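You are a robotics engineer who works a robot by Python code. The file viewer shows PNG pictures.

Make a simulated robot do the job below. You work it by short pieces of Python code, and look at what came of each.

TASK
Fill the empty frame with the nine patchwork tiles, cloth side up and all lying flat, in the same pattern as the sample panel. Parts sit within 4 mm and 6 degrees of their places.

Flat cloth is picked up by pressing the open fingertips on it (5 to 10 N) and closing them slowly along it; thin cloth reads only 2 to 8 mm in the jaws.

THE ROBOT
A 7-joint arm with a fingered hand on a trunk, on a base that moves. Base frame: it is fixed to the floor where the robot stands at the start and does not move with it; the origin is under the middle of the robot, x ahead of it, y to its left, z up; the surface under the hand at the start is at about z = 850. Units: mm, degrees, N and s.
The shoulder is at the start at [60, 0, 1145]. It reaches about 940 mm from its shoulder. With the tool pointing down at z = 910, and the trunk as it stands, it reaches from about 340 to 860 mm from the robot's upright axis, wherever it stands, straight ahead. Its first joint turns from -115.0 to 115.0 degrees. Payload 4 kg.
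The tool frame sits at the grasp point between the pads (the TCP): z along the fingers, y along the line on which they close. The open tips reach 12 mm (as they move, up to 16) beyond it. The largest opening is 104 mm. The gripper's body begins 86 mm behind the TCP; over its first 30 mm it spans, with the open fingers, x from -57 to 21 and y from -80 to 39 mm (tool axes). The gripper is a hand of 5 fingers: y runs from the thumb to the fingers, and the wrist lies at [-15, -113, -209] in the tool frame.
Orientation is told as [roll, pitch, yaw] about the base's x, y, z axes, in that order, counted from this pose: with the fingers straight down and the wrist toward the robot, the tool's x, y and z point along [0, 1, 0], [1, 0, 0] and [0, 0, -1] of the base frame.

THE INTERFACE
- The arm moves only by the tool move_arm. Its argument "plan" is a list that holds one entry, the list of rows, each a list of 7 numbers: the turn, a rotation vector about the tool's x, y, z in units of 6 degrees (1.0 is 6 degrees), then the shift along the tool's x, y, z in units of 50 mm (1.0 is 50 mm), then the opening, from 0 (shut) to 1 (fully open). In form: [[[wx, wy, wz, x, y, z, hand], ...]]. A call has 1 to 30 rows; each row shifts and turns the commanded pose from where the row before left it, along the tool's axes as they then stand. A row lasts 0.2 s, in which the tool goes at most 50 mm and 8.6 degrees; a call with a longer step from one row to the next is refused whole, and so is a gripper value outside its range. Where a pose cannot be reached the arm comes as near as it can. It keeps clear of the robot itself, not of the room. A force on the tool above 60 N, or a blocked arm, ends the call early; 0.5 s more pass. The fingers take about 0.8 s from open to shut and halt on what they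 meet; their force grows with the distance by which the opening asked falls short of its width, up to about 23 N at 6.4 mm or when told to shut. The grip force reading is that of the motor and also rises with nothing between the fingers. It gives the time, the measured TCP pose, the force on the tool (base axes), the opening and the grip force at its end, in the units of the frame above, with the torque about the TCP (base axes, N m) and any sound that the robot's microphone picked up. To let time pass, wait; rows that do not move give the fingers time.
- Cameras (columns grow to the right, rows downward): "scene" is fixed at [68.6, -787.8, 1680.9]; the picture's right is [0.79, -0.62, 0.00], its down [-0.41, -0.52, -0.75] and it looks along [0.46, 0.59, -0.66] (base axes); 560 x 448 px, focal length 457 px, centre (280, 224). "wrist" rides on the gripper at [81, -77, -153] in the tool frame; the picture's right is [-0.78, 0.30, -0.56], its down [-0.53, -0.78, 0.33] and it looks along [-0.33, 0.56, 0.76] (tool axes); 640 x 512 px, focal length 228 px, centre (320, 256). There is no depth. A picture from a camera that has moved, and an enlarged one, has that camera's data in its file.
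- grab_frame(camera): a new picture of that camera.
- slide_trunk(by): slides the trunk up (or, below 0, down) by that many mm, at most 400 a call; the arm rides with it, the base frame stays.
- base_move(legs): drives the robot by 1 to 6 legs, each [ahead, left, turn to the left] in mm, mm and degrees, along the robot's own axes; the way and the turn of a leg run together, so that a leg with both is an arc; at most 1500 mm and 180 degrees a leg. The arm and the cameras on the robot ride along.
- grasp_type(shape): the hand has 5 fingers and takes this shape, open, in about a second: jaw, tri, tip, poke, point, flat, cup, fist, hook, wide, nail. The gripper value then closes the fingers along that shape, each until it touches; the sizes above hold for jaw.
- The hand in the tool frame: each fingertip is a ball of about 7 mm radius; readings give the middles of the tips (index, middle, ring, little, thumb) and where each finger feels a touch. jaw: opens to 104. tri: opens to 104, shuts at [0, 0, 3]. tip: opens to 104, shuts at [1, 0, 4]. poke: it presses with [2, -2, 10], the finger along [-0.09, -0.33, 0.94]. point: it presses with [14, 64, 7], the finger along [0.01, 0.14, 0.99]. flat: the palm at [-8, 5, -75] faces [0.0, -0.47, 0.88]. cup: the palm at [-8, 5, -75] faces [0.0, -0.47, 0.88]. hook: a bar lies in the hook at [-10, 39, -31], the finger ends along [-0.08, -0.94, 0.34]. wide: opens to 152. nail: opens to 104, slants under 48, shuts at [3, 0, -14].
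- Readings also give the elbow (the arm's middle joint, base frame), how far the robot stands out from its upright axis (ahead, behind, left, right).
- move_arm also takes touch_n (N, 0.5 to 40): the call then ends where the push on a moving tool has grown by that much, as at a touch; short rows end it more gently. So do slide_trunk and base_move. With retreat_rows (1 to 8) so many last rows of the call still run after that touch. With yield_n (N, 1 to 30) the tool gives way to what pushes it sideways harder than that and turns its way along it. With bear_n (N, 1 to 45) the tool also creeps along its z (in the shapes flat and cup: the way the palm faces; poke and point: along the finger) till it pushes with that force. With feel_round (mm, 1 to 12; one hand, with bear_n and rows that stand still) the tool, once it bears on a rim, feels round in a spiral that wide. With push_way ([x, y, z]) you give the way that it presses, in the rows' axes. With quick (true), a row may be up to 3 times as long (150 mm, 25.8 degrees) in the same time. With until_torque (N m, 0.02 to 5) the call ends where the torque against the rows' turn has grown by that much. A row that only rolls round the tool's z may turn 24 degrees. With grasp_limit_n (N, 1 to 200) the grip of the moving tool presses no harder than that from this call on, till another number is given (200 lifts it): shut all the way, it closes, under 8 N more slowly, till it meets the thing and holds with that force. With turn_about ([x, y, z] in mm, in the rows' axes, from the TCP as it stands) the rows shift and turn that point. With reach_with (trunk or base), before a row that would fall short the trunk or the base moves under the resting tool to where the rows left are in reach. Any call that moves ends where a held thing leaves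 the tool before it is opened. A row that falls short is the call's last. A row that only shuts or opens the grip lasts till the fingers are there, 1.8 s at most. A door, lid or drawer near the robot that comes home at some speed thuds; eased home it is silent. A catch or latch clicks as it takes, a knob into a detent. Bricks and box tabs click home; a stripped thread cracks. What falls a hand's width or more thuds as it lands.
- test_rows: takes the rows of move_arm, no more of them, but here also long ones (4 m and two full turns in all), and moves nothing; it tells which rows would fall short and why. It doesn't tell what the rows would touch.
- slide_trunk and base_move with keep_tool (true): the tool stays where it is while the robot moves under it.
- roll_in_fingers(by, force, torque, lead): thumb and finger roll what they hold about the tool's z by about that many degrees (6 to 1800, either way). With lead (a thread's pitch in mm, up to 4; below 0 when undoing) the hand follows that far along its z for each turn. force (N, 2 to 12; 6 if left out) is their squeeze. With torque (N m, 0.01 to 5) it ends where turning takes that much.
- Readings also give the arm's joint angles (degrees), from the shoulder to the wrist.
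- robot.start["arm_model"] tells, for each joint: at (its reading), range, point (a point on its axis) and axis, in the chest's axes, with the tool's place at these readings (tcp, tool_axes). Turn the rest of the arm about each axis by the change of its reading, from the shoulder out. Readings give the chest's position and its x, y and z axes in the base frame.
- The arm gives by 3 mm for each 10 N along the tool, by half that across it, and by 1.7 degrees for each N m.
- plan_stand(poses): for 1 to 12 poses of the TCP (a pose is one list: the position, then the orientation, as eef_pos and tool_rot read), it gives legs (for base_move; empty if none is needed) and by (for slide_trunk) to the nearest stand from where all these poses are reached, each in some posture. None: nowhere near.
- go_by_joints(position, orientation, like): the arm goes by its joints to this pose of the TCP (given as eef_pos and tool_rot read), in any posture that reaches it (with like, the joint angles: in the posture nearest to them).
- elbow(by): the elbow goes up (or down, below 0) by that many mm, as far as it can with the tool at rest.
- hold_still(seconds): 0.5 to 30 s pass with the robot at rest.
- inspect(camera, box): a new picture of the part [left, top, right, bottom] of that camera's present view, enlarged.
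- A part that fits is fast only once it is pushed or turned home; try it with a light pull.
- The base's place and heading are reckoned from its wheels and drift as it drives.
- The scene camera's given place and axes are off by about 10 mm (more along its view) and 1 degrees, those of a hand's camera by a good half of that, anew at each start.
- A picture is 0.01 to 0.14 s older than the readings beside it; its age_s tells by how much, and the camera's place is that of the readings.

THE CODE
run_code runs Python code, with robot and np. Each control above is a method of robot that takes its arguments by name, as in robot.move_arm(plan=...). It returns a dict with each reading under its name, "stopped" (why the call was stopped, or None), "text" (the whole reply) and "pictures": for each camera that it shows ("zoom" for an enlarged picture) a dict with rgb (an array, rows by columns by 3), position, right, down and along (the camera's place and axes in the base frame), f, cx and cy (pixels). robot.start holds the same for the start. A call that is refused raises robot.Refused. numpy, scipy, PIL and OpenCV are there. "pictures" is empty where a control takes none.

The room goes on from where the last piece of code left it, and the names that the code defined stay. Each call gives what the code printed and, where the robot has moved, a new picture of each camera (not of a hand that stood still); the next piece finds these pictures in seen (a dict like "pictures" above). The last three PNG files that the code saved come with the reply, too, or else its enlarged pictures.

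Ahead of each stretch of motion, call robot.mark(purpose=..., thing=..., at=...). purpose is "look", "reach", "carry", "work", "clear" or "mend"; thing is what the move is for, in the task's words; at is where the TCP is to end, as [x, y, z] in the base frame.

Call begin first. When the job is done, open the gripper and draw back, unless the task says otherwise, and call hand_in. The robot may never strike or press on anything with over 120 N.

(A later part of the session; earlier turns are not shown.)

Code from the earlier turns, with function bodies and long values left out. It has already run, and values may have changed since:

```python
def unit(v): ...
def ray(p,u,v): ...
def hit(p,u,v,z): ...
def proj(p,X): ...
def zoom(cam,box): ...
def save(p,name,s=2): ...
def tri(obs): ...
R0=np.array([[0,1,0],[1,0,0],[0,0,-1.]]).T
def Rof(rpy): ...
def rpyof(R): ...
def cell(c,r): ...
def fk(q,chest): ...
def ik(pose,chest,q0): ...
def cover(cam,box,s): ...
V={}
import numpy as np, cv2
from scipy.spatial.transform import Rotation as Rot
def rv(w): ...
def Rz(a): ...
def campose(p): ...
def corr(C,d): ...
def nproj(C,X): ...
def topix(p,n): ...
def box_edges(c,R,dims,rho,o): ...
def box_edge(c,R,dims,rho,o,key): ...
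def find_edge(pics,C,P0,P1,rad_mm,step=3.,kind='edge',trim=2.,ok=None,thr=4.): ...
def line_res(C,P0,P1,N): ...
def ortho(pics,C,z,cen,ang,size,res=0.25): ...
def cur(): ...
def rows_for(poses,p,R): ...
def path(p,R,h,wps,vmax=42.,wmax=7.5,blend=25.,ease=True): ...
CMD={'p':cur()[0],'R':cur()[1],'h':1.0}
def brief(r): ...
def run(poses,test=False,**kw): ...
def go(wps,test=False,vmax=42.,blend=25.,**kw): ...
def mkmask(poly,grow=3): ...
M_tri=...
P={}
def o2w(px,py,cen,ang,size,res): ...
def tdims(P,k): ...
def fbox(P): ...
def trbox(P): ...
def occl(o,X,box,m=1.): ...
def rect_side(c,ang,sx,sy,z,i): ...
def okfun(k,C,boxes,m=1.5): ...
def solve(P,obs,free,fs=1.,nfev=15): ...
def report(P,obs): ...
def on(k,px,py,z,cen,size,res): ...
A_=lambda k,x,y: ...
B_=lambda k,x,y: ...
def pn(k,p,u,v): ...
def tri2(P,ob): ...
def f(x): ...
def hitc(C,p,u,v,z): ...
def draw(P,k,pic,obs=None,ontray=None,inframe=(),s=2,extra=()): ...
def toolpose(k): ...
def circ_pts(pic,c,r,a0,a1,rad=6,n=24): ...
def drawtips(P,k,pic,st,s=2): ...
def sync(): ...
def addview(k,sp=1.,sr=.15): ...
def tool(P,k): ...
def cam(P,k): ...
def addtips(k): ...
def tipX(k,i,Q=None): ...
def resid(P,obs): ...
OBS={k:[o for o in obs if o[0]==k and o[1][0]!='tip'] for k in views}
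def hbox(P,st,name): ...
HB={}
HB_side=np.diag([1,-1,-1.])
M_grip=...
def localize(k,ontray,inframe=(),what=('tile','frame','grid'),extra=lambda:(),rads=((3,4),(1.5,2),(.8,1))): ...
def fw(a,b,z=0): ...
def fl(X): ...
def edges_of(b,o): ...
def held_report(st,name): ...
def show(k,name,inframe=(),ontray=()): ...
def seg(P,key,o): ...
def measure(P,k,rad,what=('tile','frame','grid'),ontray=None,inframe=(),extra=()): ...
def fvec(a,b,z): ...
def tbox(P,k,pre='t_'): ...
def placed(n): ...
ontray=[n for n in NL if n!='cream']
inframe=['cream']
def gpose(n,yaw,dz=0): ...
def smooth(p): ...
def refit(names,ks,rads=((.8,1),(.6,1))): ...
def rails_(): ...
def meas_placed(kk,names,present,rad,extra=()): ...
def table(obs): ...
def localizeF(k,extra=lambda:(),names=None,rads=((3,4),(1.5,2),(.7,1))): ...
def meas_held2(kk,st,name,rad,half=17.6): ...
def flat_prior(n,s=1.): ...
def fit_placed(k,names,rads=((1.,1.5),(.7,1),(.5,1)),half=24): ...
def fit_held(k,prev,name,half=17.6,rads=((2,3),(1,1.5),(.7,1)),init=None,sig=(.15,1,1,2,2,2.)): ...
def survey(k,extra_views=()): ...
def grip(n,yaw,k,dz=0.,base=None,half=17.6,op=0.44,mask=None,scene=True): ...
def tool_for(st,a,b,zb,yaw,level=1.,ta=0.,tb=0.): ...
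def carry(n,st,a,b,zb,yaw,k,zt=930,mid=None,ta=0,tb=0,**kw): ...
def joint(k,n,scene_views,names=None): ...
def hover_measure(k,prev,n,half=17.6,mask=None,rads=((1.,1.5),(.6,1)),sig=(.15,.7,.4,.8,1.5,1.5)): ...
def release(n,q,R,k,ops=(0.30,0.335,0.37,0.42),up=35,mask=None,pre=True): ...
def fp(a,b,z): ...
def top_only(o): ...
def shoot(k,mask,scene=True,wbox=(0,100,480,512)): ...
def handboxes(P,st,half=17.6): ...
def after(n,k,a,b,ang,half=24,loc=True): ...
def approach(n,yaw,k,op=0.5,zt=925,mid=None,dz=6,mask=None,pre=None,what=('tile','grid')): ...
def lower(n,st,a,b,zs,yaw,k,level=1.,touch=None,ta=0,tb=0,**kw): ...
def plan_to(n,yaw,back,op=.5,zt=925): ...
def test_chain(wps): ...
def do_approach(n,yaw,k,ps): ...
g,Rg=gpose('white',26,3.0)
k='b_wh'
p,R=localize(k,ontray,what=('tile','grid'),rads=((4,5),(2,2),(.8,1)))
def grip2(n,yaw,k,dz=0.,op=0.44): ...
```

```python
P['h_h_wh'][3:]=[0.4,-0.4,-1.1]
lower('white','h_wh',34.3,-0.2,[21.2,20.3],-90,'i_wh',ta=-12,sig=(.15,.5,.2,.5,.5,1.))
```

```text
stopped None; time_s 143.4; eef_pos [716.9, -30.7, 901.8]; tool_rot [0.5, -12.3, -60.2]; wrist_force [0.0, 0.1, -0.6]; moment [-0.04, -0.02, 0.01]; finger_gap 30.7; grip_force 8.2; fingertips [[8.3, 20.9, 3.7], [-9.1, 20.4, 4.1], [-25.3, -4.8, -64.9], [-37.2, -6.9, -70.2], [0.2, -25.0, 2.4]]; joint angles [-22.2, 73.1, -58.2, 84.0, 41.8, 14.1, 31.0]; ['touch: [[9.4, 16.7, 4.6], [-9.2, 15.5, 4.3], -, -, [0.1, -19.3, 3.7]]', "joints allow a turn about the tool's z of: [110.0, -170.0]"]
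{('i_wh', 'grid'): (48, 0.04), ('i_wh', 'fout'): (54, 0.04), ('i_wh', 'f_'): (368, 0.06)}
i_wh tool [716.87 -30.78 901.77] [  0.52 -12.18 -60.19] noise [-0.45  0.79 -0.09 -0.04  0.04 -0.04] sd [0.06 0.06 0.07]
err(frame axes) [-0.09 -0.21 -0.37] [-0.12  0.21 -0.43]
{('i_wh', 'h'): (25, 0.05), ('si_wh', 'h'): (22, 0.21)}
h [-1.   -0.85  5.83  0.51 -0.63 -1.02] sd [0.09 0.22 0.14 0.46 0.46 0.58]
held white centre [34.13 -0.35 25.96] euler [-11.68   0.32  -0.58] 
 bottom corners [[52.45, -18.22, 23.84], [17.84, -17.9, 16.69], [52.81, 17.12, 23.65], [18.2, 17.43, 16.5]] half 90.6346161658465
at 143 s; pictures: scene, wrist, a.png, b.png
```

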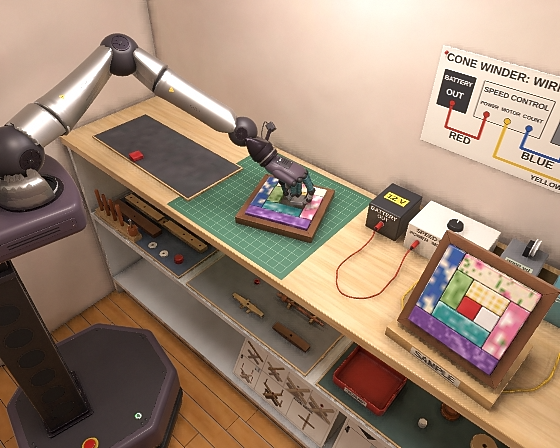

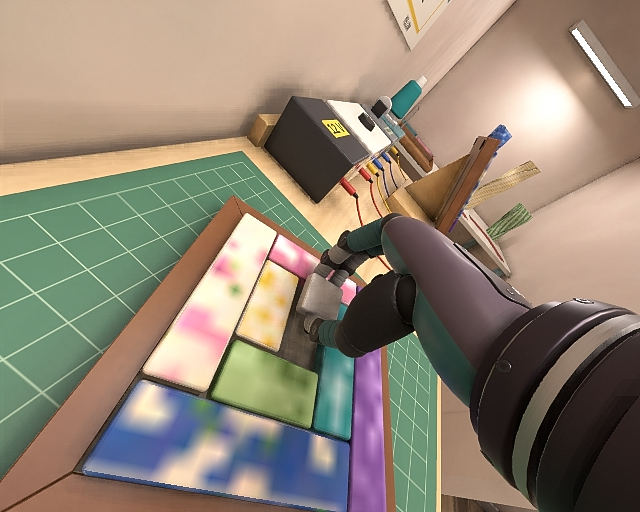

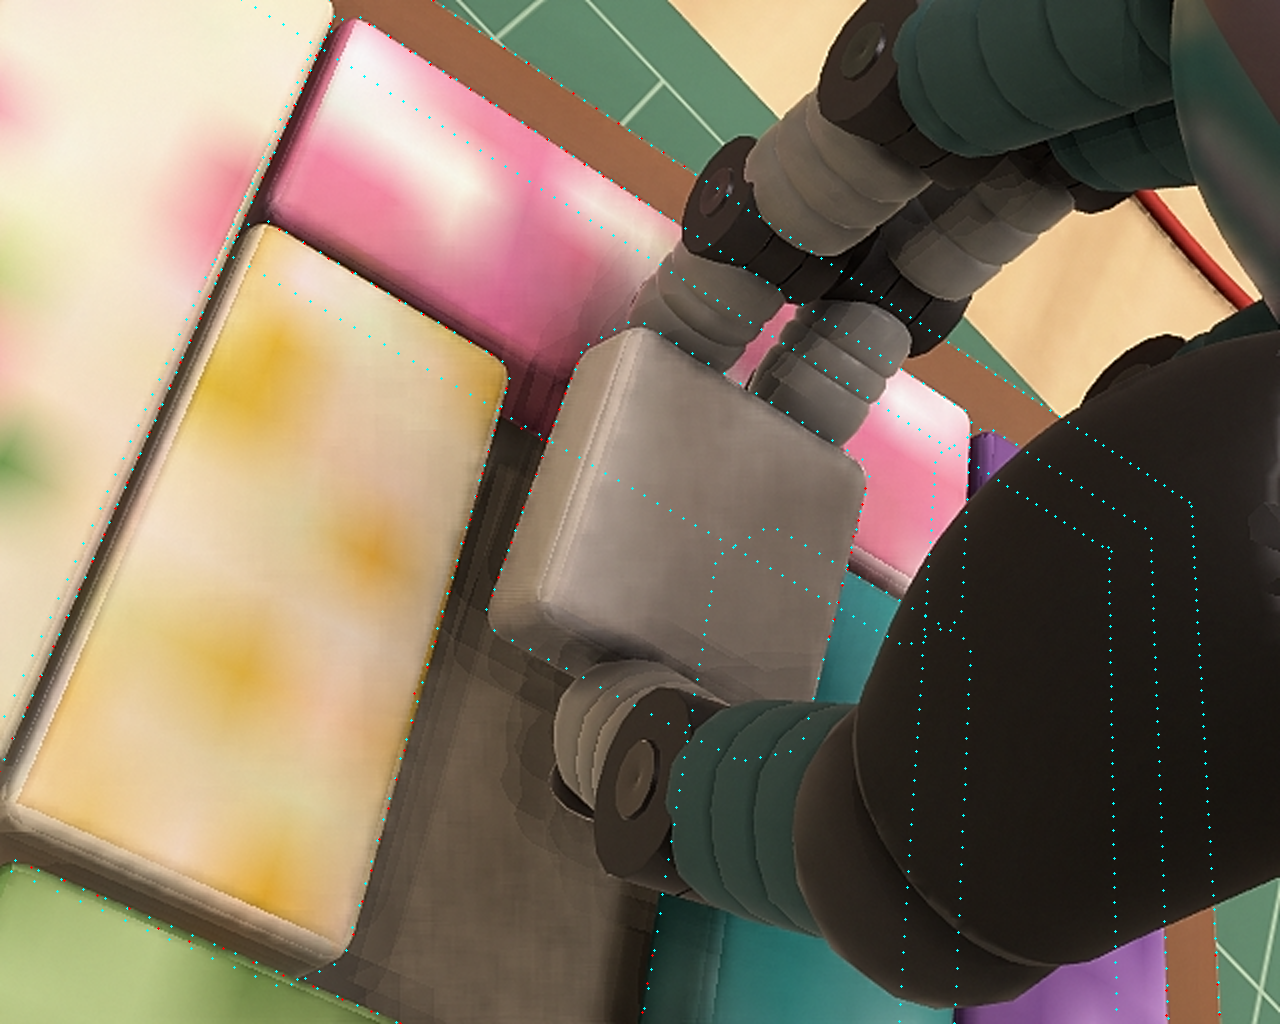

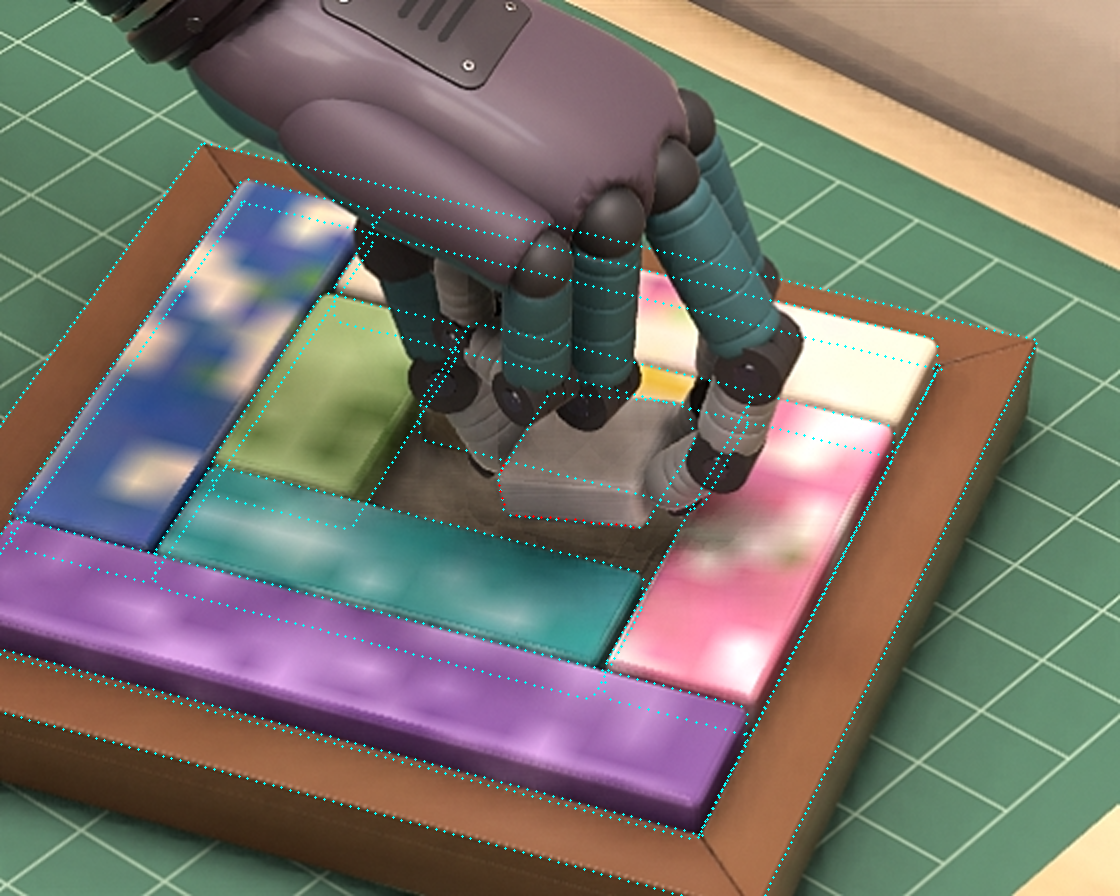

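```python
lower('white','i_wh',34.8,-0.15,[18.5,15.5,12.5,10.5,9.5],-90,'j_wh',ta=-12,touch=2.5,sig=(.15,.5,.2,.5,.8,1.))
```

```text
stopped None; time_s 144.8; eef_pos [716.4, -32.8, 891.4]; tool_rot [1.2, -12.6, -59.8]; wrist_force [-0.2, 0.2, 0.8]; moment [-0.01, 0.01, 0.02]; finger_gap 30.7; grip_force 7.7; fingertips [[8.3, 20.9, 3.7], [-9.1, 20.4, 4.1], [-25.3, -4.8, -64.9], [-37.2, -6.9, -70.2], [0.2, -25.0, 2.4]]; joint angles [-21.2, 73.4, -56.4, 84.3, 42.2, 11.6, 30.4]; ['touch: [[9.3, 16.1, 3.8], [-9.6, 16.7, 4.7], -, -, [0.9, -19.4, 3.4]]', "joints allow a turn about the tool's z of: [110.0, -170.0]"]
{('j_wh', 'grid'): (46, 0.03), ('j_wh', 'fout'): (51, 0.03), ('j_wh', 'f_'): (350, 0.05)}
j_wh tool [716.61 -32.39 891.39] [  1.12 -12.48 -59.82] noise [ 0.93  0.32 -0.36 -0.   -0.04  0.02] sd [0.06 0.06 0.06]
err(frame axes) [ 0.61 -1.23  0.16] [ 0.27  0.01 -0.14]
{('j_wh', 'h'): (25, 0.06), ('sj_wh', 'h'): (5, 0.1)}
h [-0.98 -1.11  5.83  0.5  -0.83 -0.92] sd [0.1  0.24 0.17 0.48 0.69 0.6 ]
held white centre [35.16 -1.33 15.52] euler [-11.99  -0.09  -0.22] 
 bottom corners [[53.6, -19.07, 13.38], [19.04, -18.92, 6.04], [53.74, 16.27, 13.43], [19.17, 16.42, 6.09]] half 90.6346161658465
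at 145 s; pictures: scene, wrist, a.png, b.png
```

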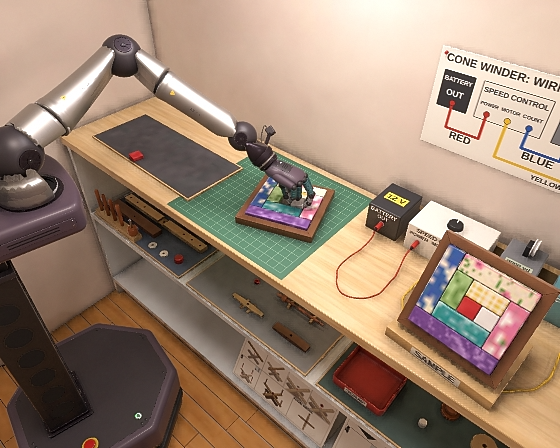

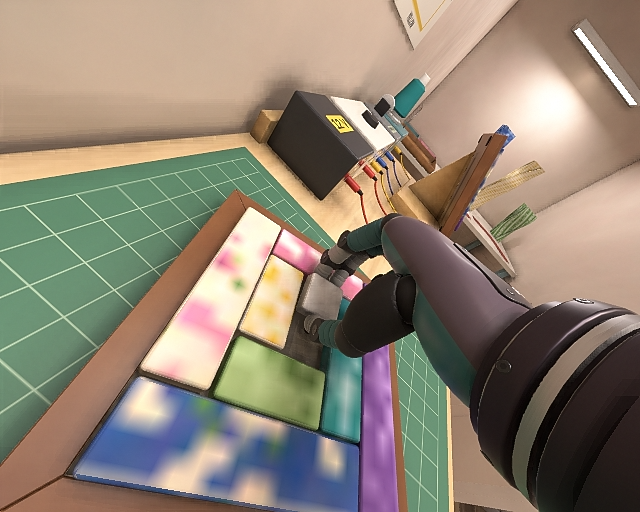

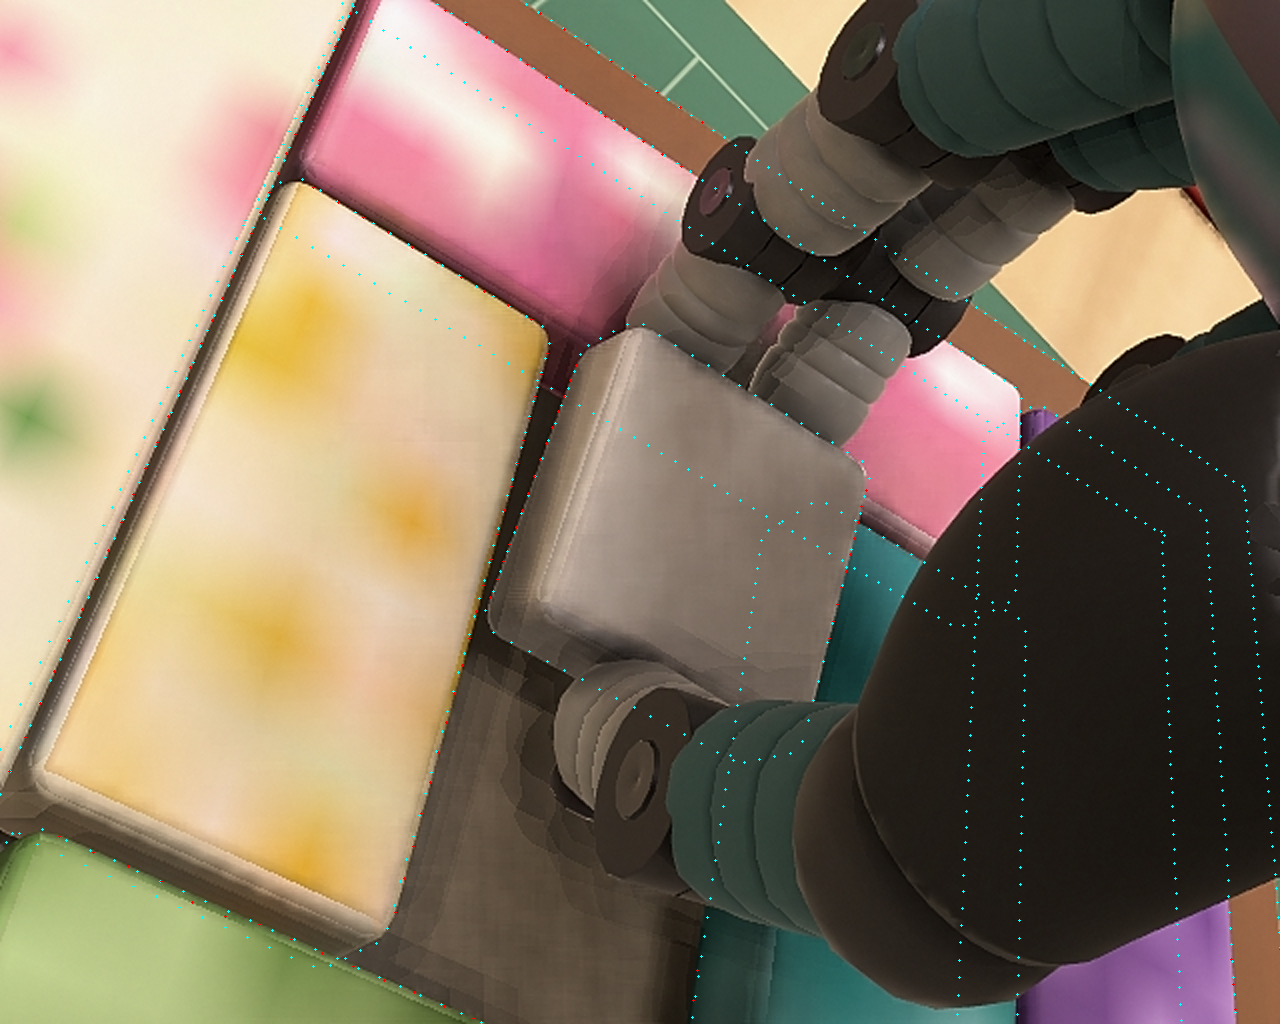

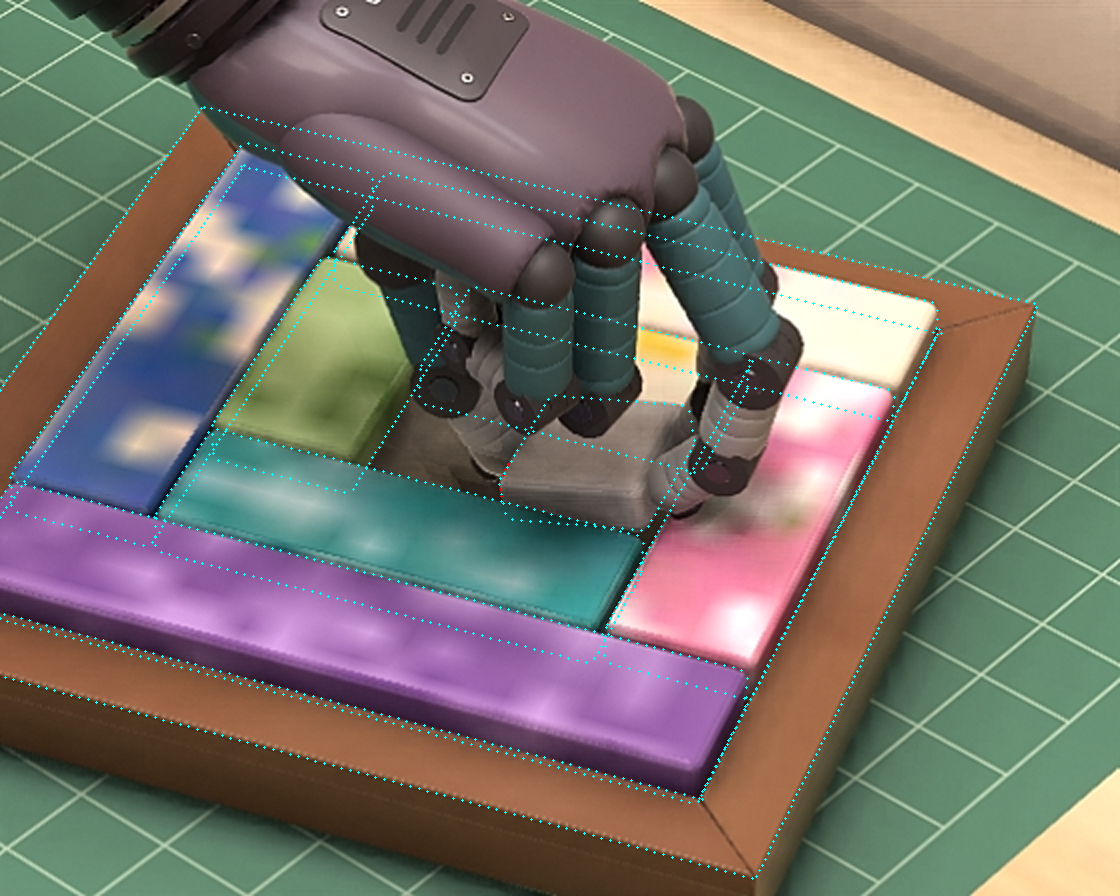

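```python
R=CMD['R'];q=CMD['p']+fvec(0,1.0,-0.3)
robot.mark(purpose='carry',thing='white tile',at=q.tolist())
run([(q,R,0),(q,R,0.30),(q,R,0.335),(q,R,0.37),(q,R,0.37)])
k='r_wh';shoot(k,M_tri,wbox=(0,60,480,512))
p,R=localizeF(k,extra=lambda:[(fw(36,0,P['frame'][6]+7.5),Rz(P['frame'][2]),np.array([40,40,16.]))],rads=((2,3),(1.5,2),(.7,1)));print('err',fl(p)-fl(CMD['p']),fl(p));CMD['p'],CMD['R']=p,R
after('white',k,36.5,-.4,0,half=20,loc=False)
```

```text
stopped None; time_s 146.7; eef_pos [717.0, -31.1, 890.6]; tool_rot [1.2, -12.5, -59.8]; wrist_force [0.4, 0.0, 0.4]; moment [0.01, 0.04, 0.01]; finger_gap 38.1; grip_force 0.0; fingertips [[9.3, 25.7, 4.0], [-9.3, 25.9, 3.8], [-24.6, -6.8, -57.4], [-36.3, -9.9, -64.1], [0.2, -26.7, 1.9]]; joint angles [-21.4, 73.6, -56.5, 84.2, 42.2, 11.8, 30.6]; ['mean force: [-0.23, 0.11, 0.45]', "joints allow a turn about the tool's z of: [110.0, -170.0]"]
{('r_wh', 'grid'): (47, 0.04), ('r_wh', 'fout'): (52, 0.04), ('r_wh', 'f_'): (325, 0.05)}
r_wh tool [717.15 -31.33 890.86] [  1.11 -12.47 -59.83] noise [-0.2   0.21  0.3  -0.03  0.01 -0.02] sd [0.06 0.06 0.06]
err [-0.63  0.01 -0.22] [34.37  0.55 20.95]
{('r_wh', 'f_'): (22, 0.05), ('sr_wh', 'f_'): (2, 0.11)}
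white centre [35.1 -0.2] ang -0.30 a[17.34 52.87] b[-17.96 17.56] corners [[52.7, -18.0, 1.5], [17.3, -17.8, 1.5], [52.9, 17.4, 1.5], [17.5, 17.6, 1.5]] sd [0.16 0.2  0.58 0.17 0.15 0.1 ]
at 147 s; pictures: scene, wrist, a.png, b.png
```

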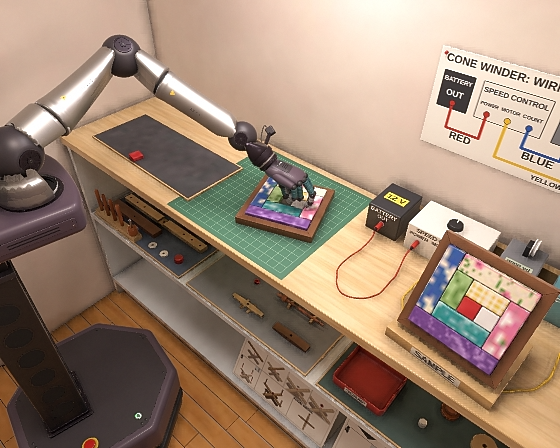

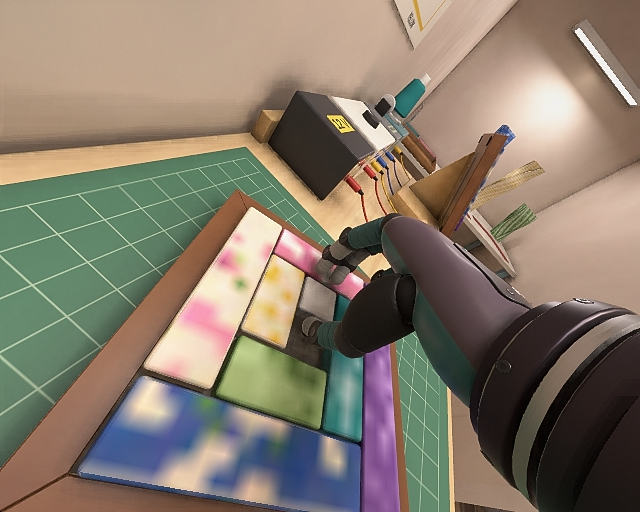

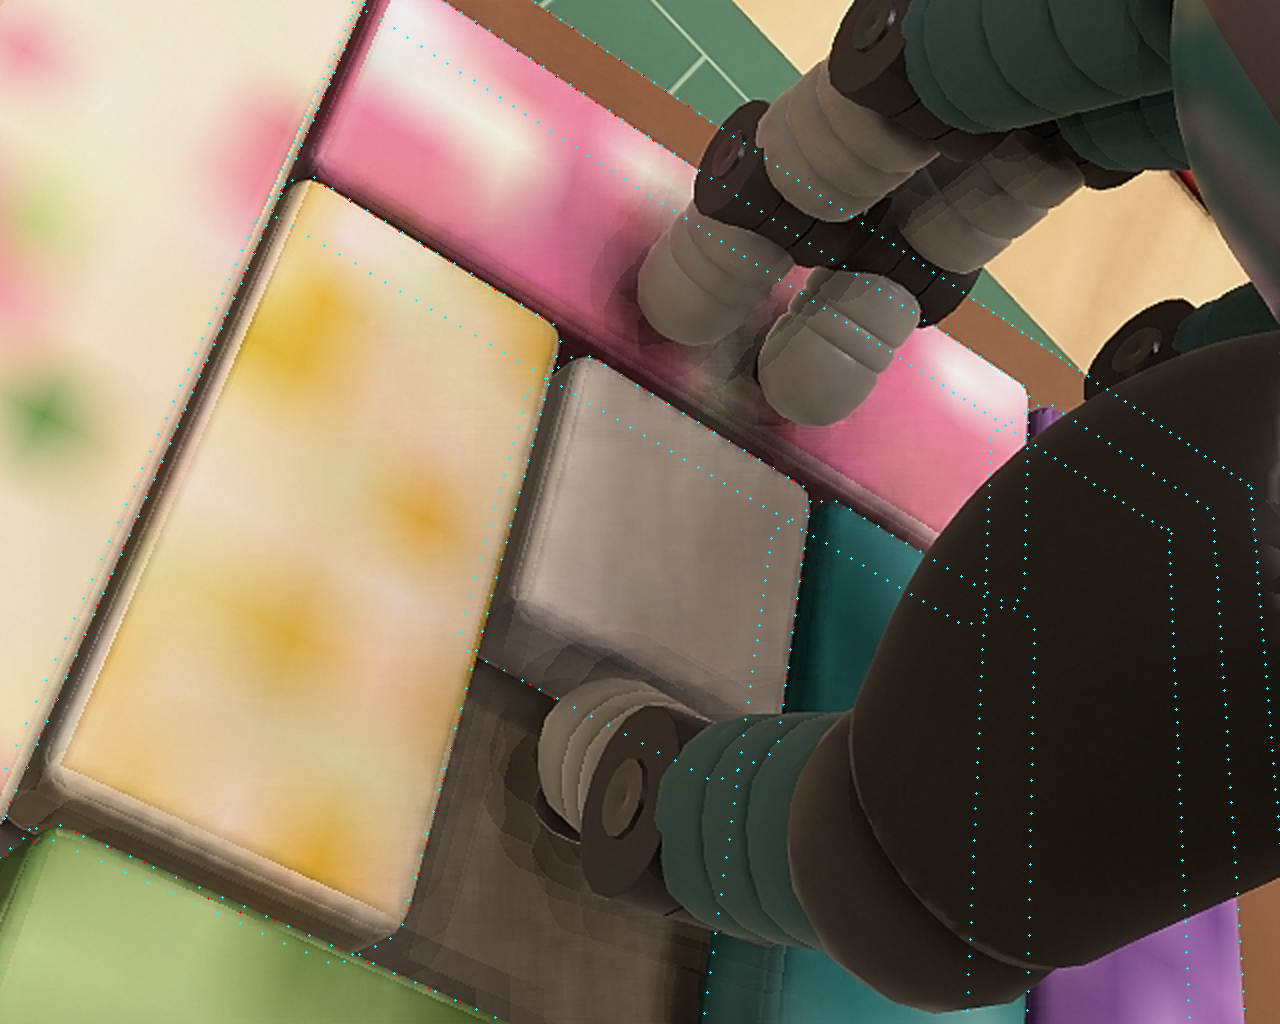

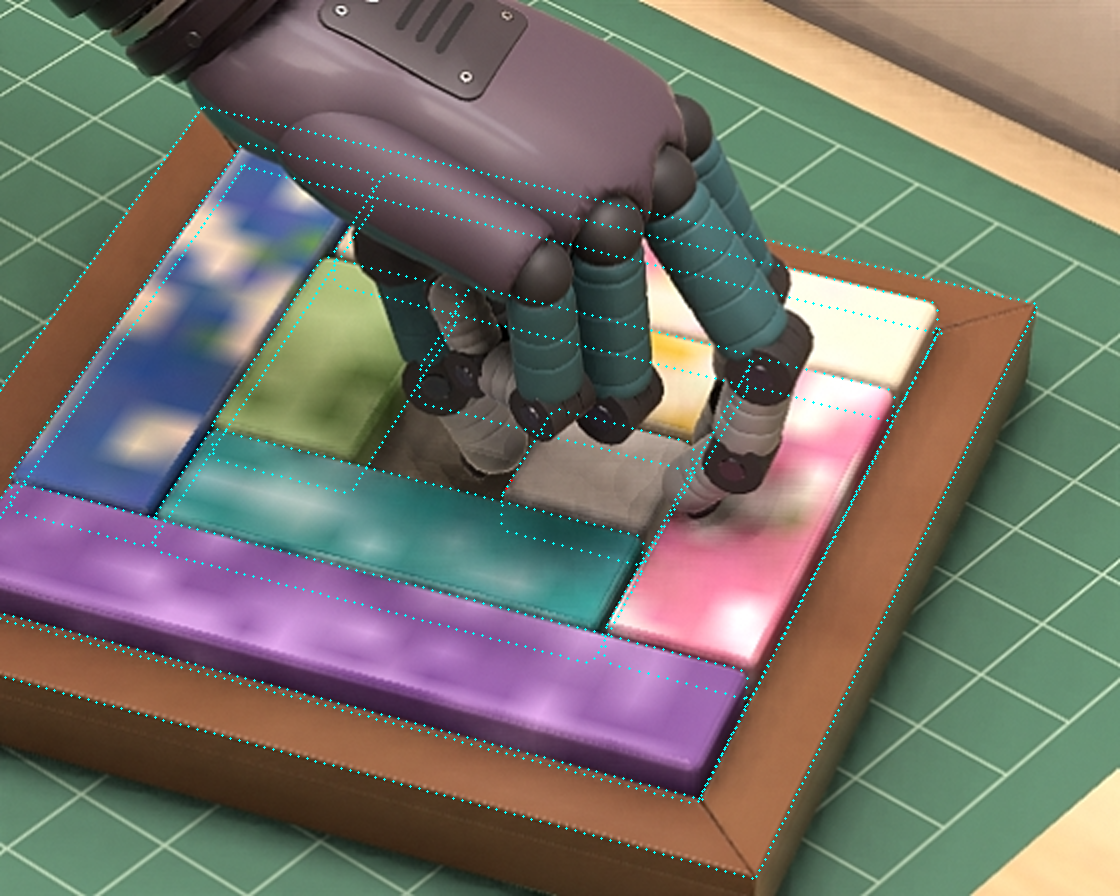

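```python
F=Rz(P['frame'][2]);Rt=F@rv([-1.6,0,0])@F.T@CMD['R'];z=CMD['p'][2]
poses=[(fw(36.3,0.3,z),Rt,0.37),(fw(38.0,0.3,z),Rt,0.37),(fw(39.2,0.3,z),Rt,0.37)]
robot.mark(purpose='work',thing='white tile',at=poses[-1][0].tolist())
r=run(poses,touch_n=2.0)
k='m_wh';shoot(k,M_tri,wbox=(0,60,480,512))
inframe.remove('white')
p,R=localizeF(k,extra=lambda:[(fw(36,0,P['frame'][6]+7.5),Rz(P['frame'][2]),np.array([40,40,16.]))],rads=((2,3),(1.5,2),(.7,1)));print('err',fl(p)-fl(CMD['p']),fl(p));CMD['p'],CMD['R']=p,R
after('white',k,36.8,-.2,0,half=20,loc=False)
```

```text
stopped None; time_s 148.0; eef_pos [720.1, -35.6, 890.7]; tool_rot [1.3, -14.2, -59.8]; wrist_force [-0.5, 1.7, 0.2]; moment [0.02, -0.02, 0.0]; finger_gap 38.8; grip_force 0.0; fingertips [[9.3, 25.7, 4.0], [-9.3, 25.9, 3.8], [-24.6, -7.4, -55.7], [-36.1, -9.2, -61.8], [-0.3, -29.2, 3.2]]; joint angles [-21.7, 74.7, -57.2, 84.2, 42.5, 10.4, 31.2]; ['touch: [-, -, -, -, [0.6, -21.4, 4.9]]', "joints allow a turn about the tool's z of: [110.0, -180.0]"]
{('m_wh', 'grid'): (38, 0.03), ('m_wh', 'fout'): (52, 0.04), ('m_wh', 'f_'): (304, 0.05)}
m_wh tool [719.48 -35.75 891.01] [  1.13 -14.14 -59.7 ] noise [-0.71  0.97  0.75 -0.06  0.11 -0.07] sd [0.06 0.07 0.06]
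err [ 0.16 -0.05  0.15] [39.36  0.25 21.1 ]
{('m_wh', 'f_'): (21, 0.05), ('sm_wh', 'f_'): (2, 0.22)}
white centre [37.1 -0.6] ang 0.34 a[19.33 54.88] b[-18.38 17.17] corners [[54.9, -18.2, 1.5], [19.5, -18.4, 1.5], [54.7, 17.2, 1.5], [19.3, 17.0, 1.5]] sd [0.16 0.21 0.59 0.17 0.15 0.1 ]
at 148 s; pictures: scene, wrist, a.png, b.png
```

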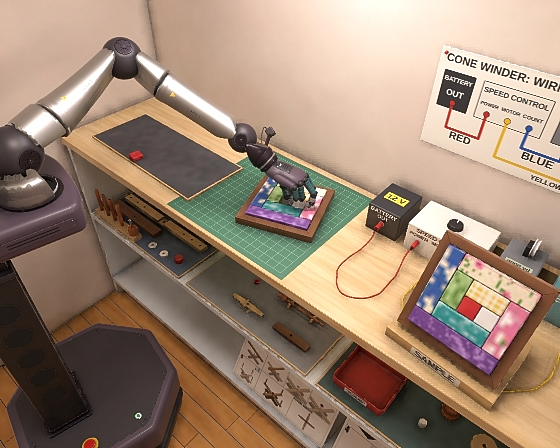

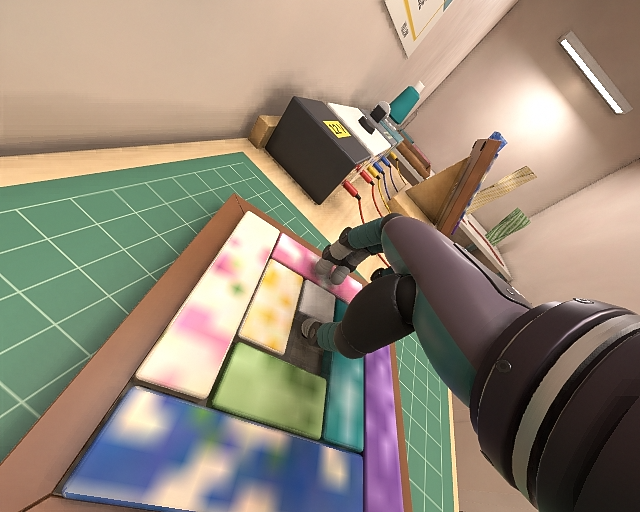

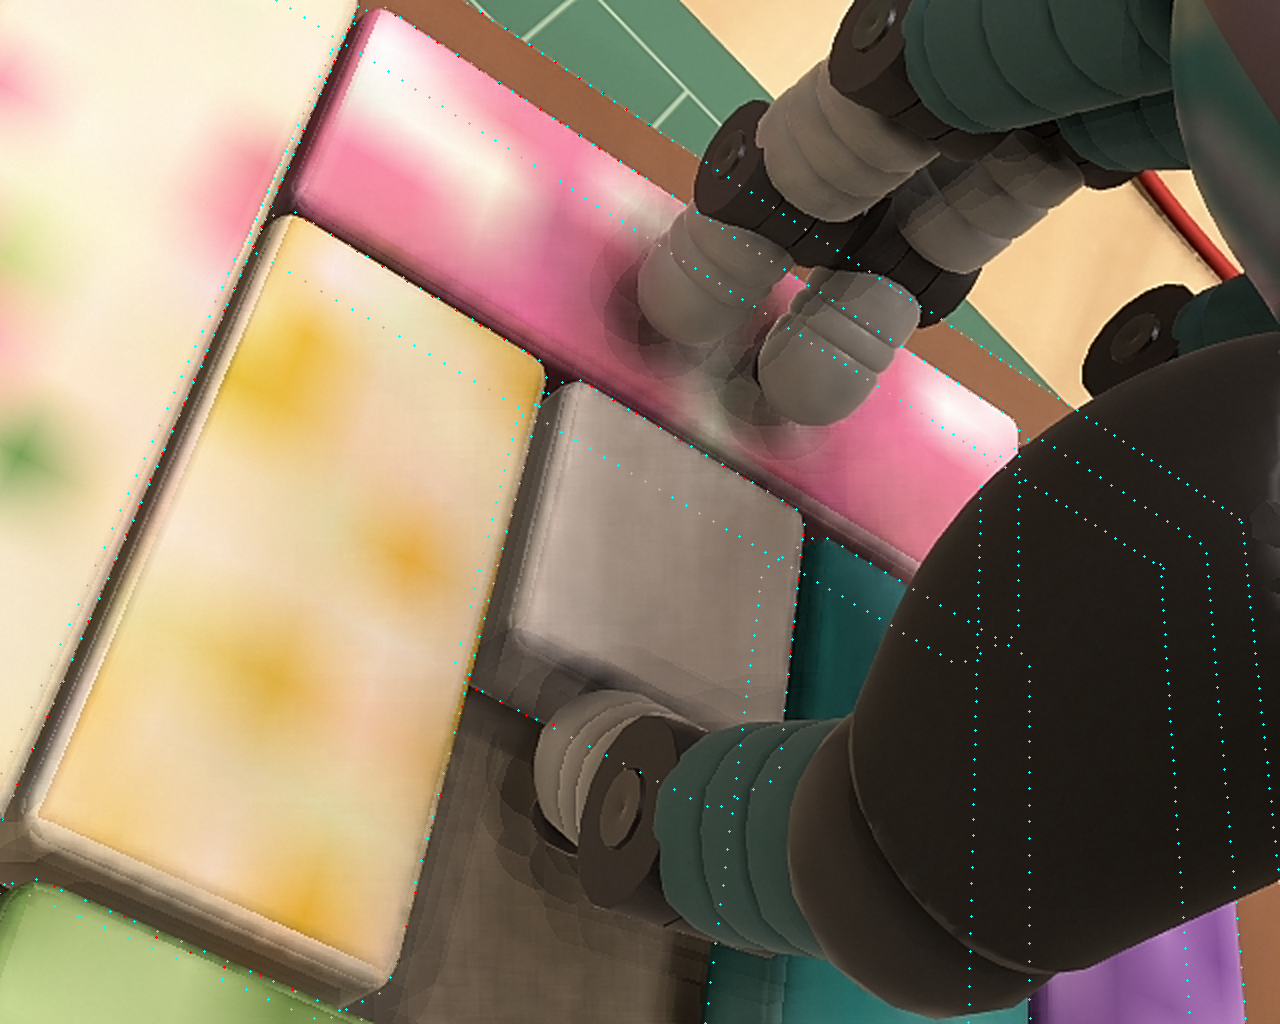

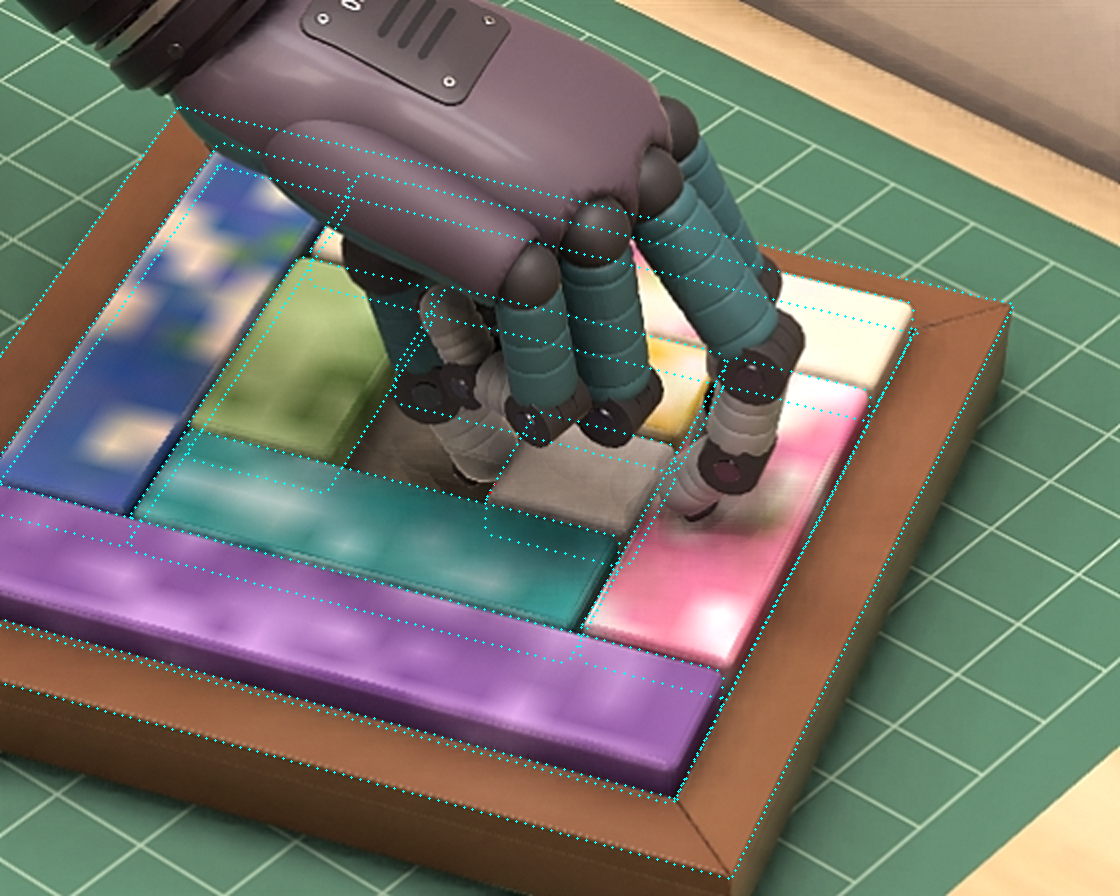

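```python
ps=plan_to('red',-1,fvec(-4,0,0))
t=run(ps,test=True);print(t);assert t.startswith('every row')
do_approach('red',-1,'a_re',ps)
survey('sF7',['m_wh'])
```

```text
every row is in reach
fingertips at the last pose, as now bent (base frame): [[490.0, 495.0, 874.0], [490.0, 477.0, 874.0], [456.0, 461.0, 934.0], [454.0, 451.0, 940.0], [435.0, 487.0, 875.0]]
stopped None; time_s 152.8; eef_pos [463.4, 485.3, 878.0]; tool_rot [-0.2, -0.2, -1.0]; wrist_force [-0.3, -0.2, -0.2]; moment [0.01, 0.0, -0.02]; finger_gap 51.5; grip_force 0.0; fingertips [[8.7, 33.0, 3.7], [-9.3, 33.5, 3.9], [-24.6, -7.4, -55.7], [-36.1, -9.2, -61.8], [-0.9, -34.2, 3.8]]; joint angles [-84.9, 50.1, -42.2, 119.6, 38.2, -1.4, 22.8]; ["joints allow a turn about the tool's z of: [170.0, -70.0]"]
{('a_re', 't_'): (38, 0.02), ('a_re', 'grid'): (13, 0.01)}
a_re tool [464.81 485.2  877.48] [-0.24 -0.04 -1.  ] noise [ 0.81  0.38 -0.48 -0.01 -0.01  0.02] sd [0.23 0.25 0.46]
err [ 0.29 -1.76 -1.57] [-0.24 -0.04  0.2 ]
{('sF7', 'f_'): (363, 0.09), ('m_wh', 'f_'): (340, 0.04)}
cream centre [18.75 72.84] ang -0.03 a[-52.83 90.34] b[55.14 90.54] corners [[90.3, 90.5, 1.6], [90.3, 55.1, 1.6], [-52.8, 90.5, 1.5], [-52.8, 55.2, 1.5]]
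purple centre [  0.72 -72.81] ang 0.01 a[-88.84 90.27] b[-90.48 -55.13] corners [[90.3, -55.1, 1.5], [90.3, -90.5, 1.5], [-88.8, -55.1, 1.5], [-88.8, -90.5, 1.5]]
pink centre [72.77  0.69] ang -0.07 a[55.04 90.50] b[-52.94 54.32] corners [[90.4, -52.9, 1.5], [55.0, -52.9, 1.5], [90.5, 54.3, 1.5], [55.2, 54.3, 1.5]]
blue centre [-72.65  17.27] ang 0.08 a[-90.41 -54.89] b[-54.33 88.88] corners [[-54.9, -54.3, 1.4], [-90.2, -54.3, 1.4], [-55.1, 88.9, 1.5], [-90.4, 88.8, 1.5]]
teal centre [ -0.2  -36.92] ang 0.15 a[-53.85 53.46] b[-54.73 -19.12] corners [[53.4, -19.1, 1.5], [53.5, -54.5, 1.5], [-53.9, -19.4, 1.5], [-53.8, -54.7, 1.5]]
green centre [-36.86  17.12] ang 0.07 a[-54.58 -19.15] b[-18.54 52.78] corners [[-19.2, -18.5, 1.5], [-54.5, -18.5, 1.5], [-19.2, 52.8, 1.4], [-54.6, 52.7, 1.4]]
yellow centre [18.57 36.95] ang -0.10 a[-17.10 54.24] b[19.22 54.68] corners [[54.2, 54.6, 1.5], [54.2, 19.2, 1.5], [-17.0, 54.7, 1.5], [-17.1, 19.3, 1.5]]
white centre [36.88 -0.49] ang 0.04 a[19.20 54.56] b[-18.17 17.19] corners [[54.6, -18.1, 1.6], [19.2, -18.2, 1.6], [54.5, 17.2, 1.6], [19.2, 17.2, 1.6]]
at 153 s; pictures: scene, wrist, a.png, c.png
```

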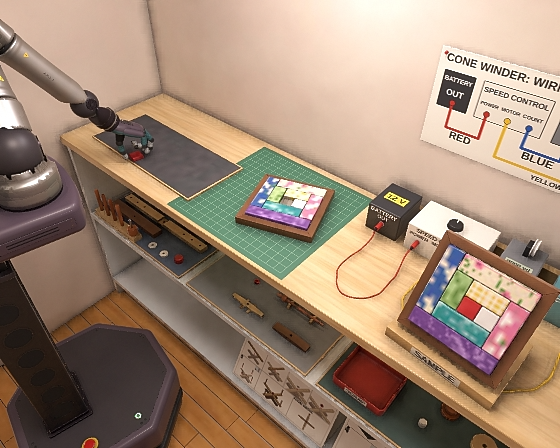

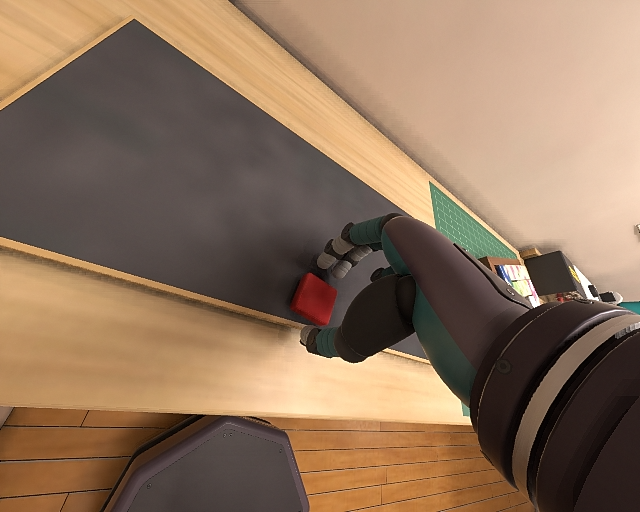

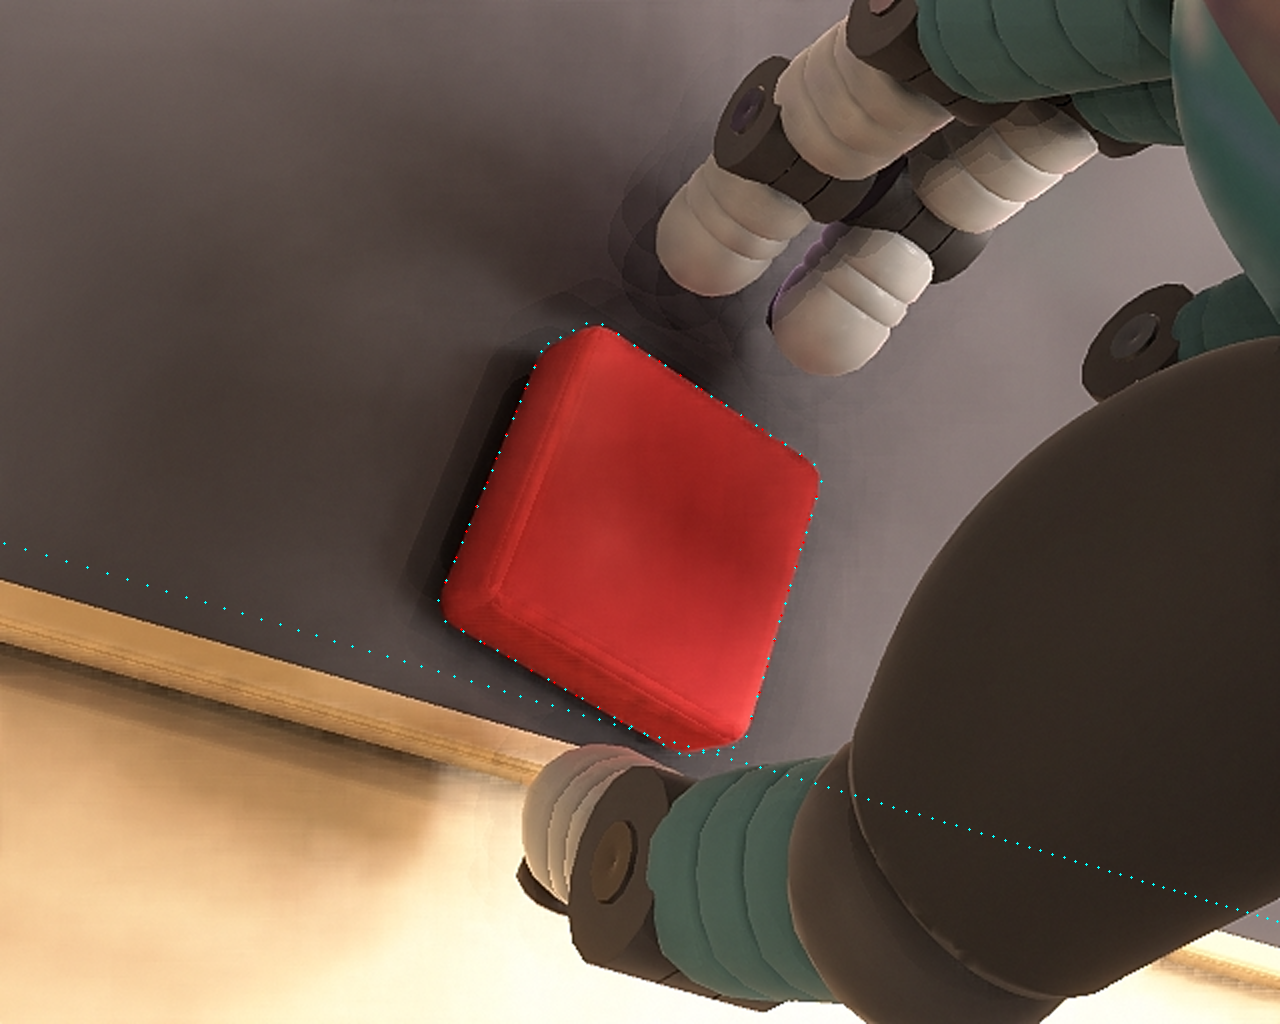

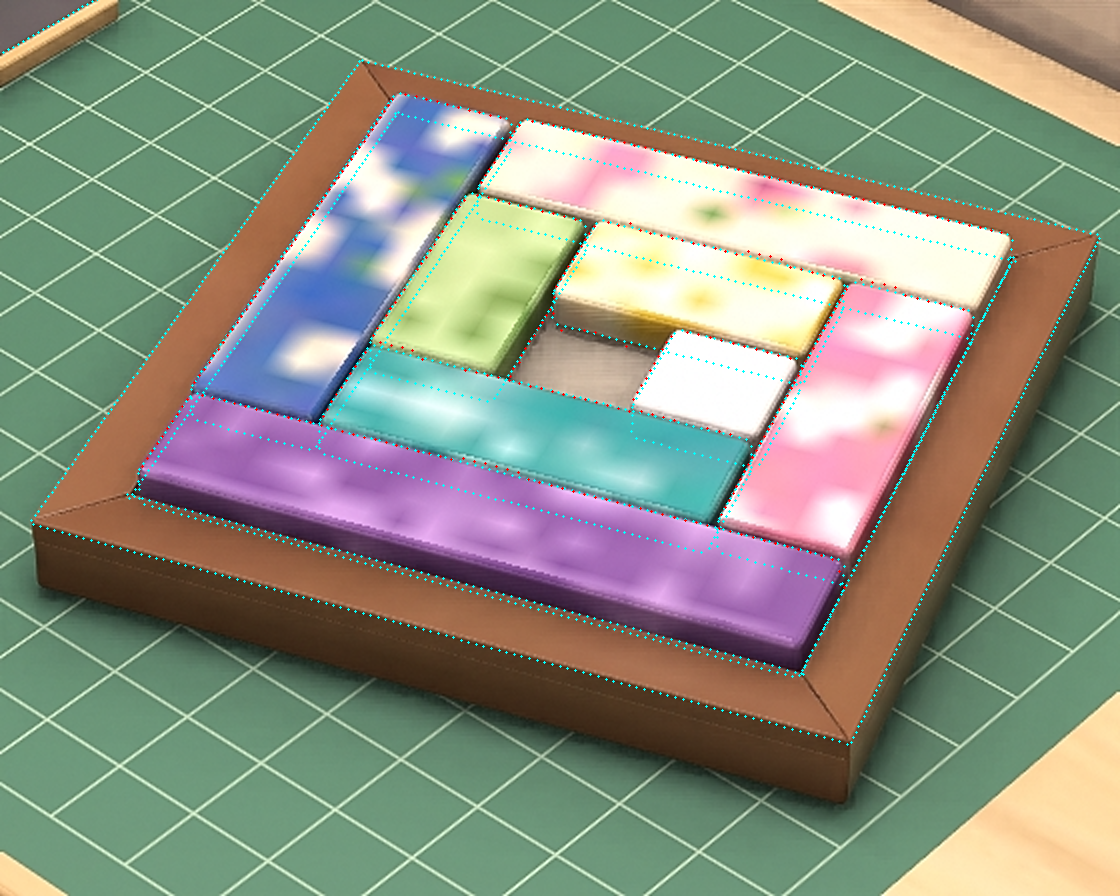

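```python
grip2('red',-1,'g_re',dz=.6)
```

```text
stopped None; time_s 154.9; eef_pos [464.6, 488.2, 874.6]; tool_rot [-0.2, -0.2, -1.0]; wrist_force [0.8, 0.4, -0.7]; moment [0.0, 0.03, 0.04]; finger_gap 32.5; grip_force 7.6; fingertips [[7.2, 23.6, 4.6], [-9.2, 21.8, 4.0], [-24.9, -7.0, -60.0], [-36.2, -8.3, -66.1], [0.6, -24.1, 3.5]]; joint angles [-84.9, 50.7, -42.0, 119.2, 38.4, -1.5, 23.1]; ['mean force: [0.26, 0.01, 0.26]', 'touch: [[8.0, 18.6, 3.6], [-8.9, 16.6, 4.0], -, -, [-0.4, -17.2, 3.5]]', "joints allow a turn about the tool's z of: [170.0, -70.0]"]
{('g_re', 't_'): (18, 0.13)}
g_re tool [464.4  487.38 873.99] [-0.25  0.02 -0.95] noise [-0.67 -0.34 -0.86  0.01  0.02  0.03] sd [0.3  0.37 0.65]
err [-0.12  0.41  0.34] [-0.25  0.02  0.25]
{('g_re', 'h'): (27, 0.07), ('sg_re', 'h'): (29, 0.09)}
h [-0.49 -0.19  8.41 -0.11  0.07  0.82] sd [0.11 0.19 0.14 0.59 0.35 0.55]
tile [464.2  486.86 865.58] [-0.09  0.17 88.23]
at 155 s; pictures: scene, wrist, a.png, b.png
```

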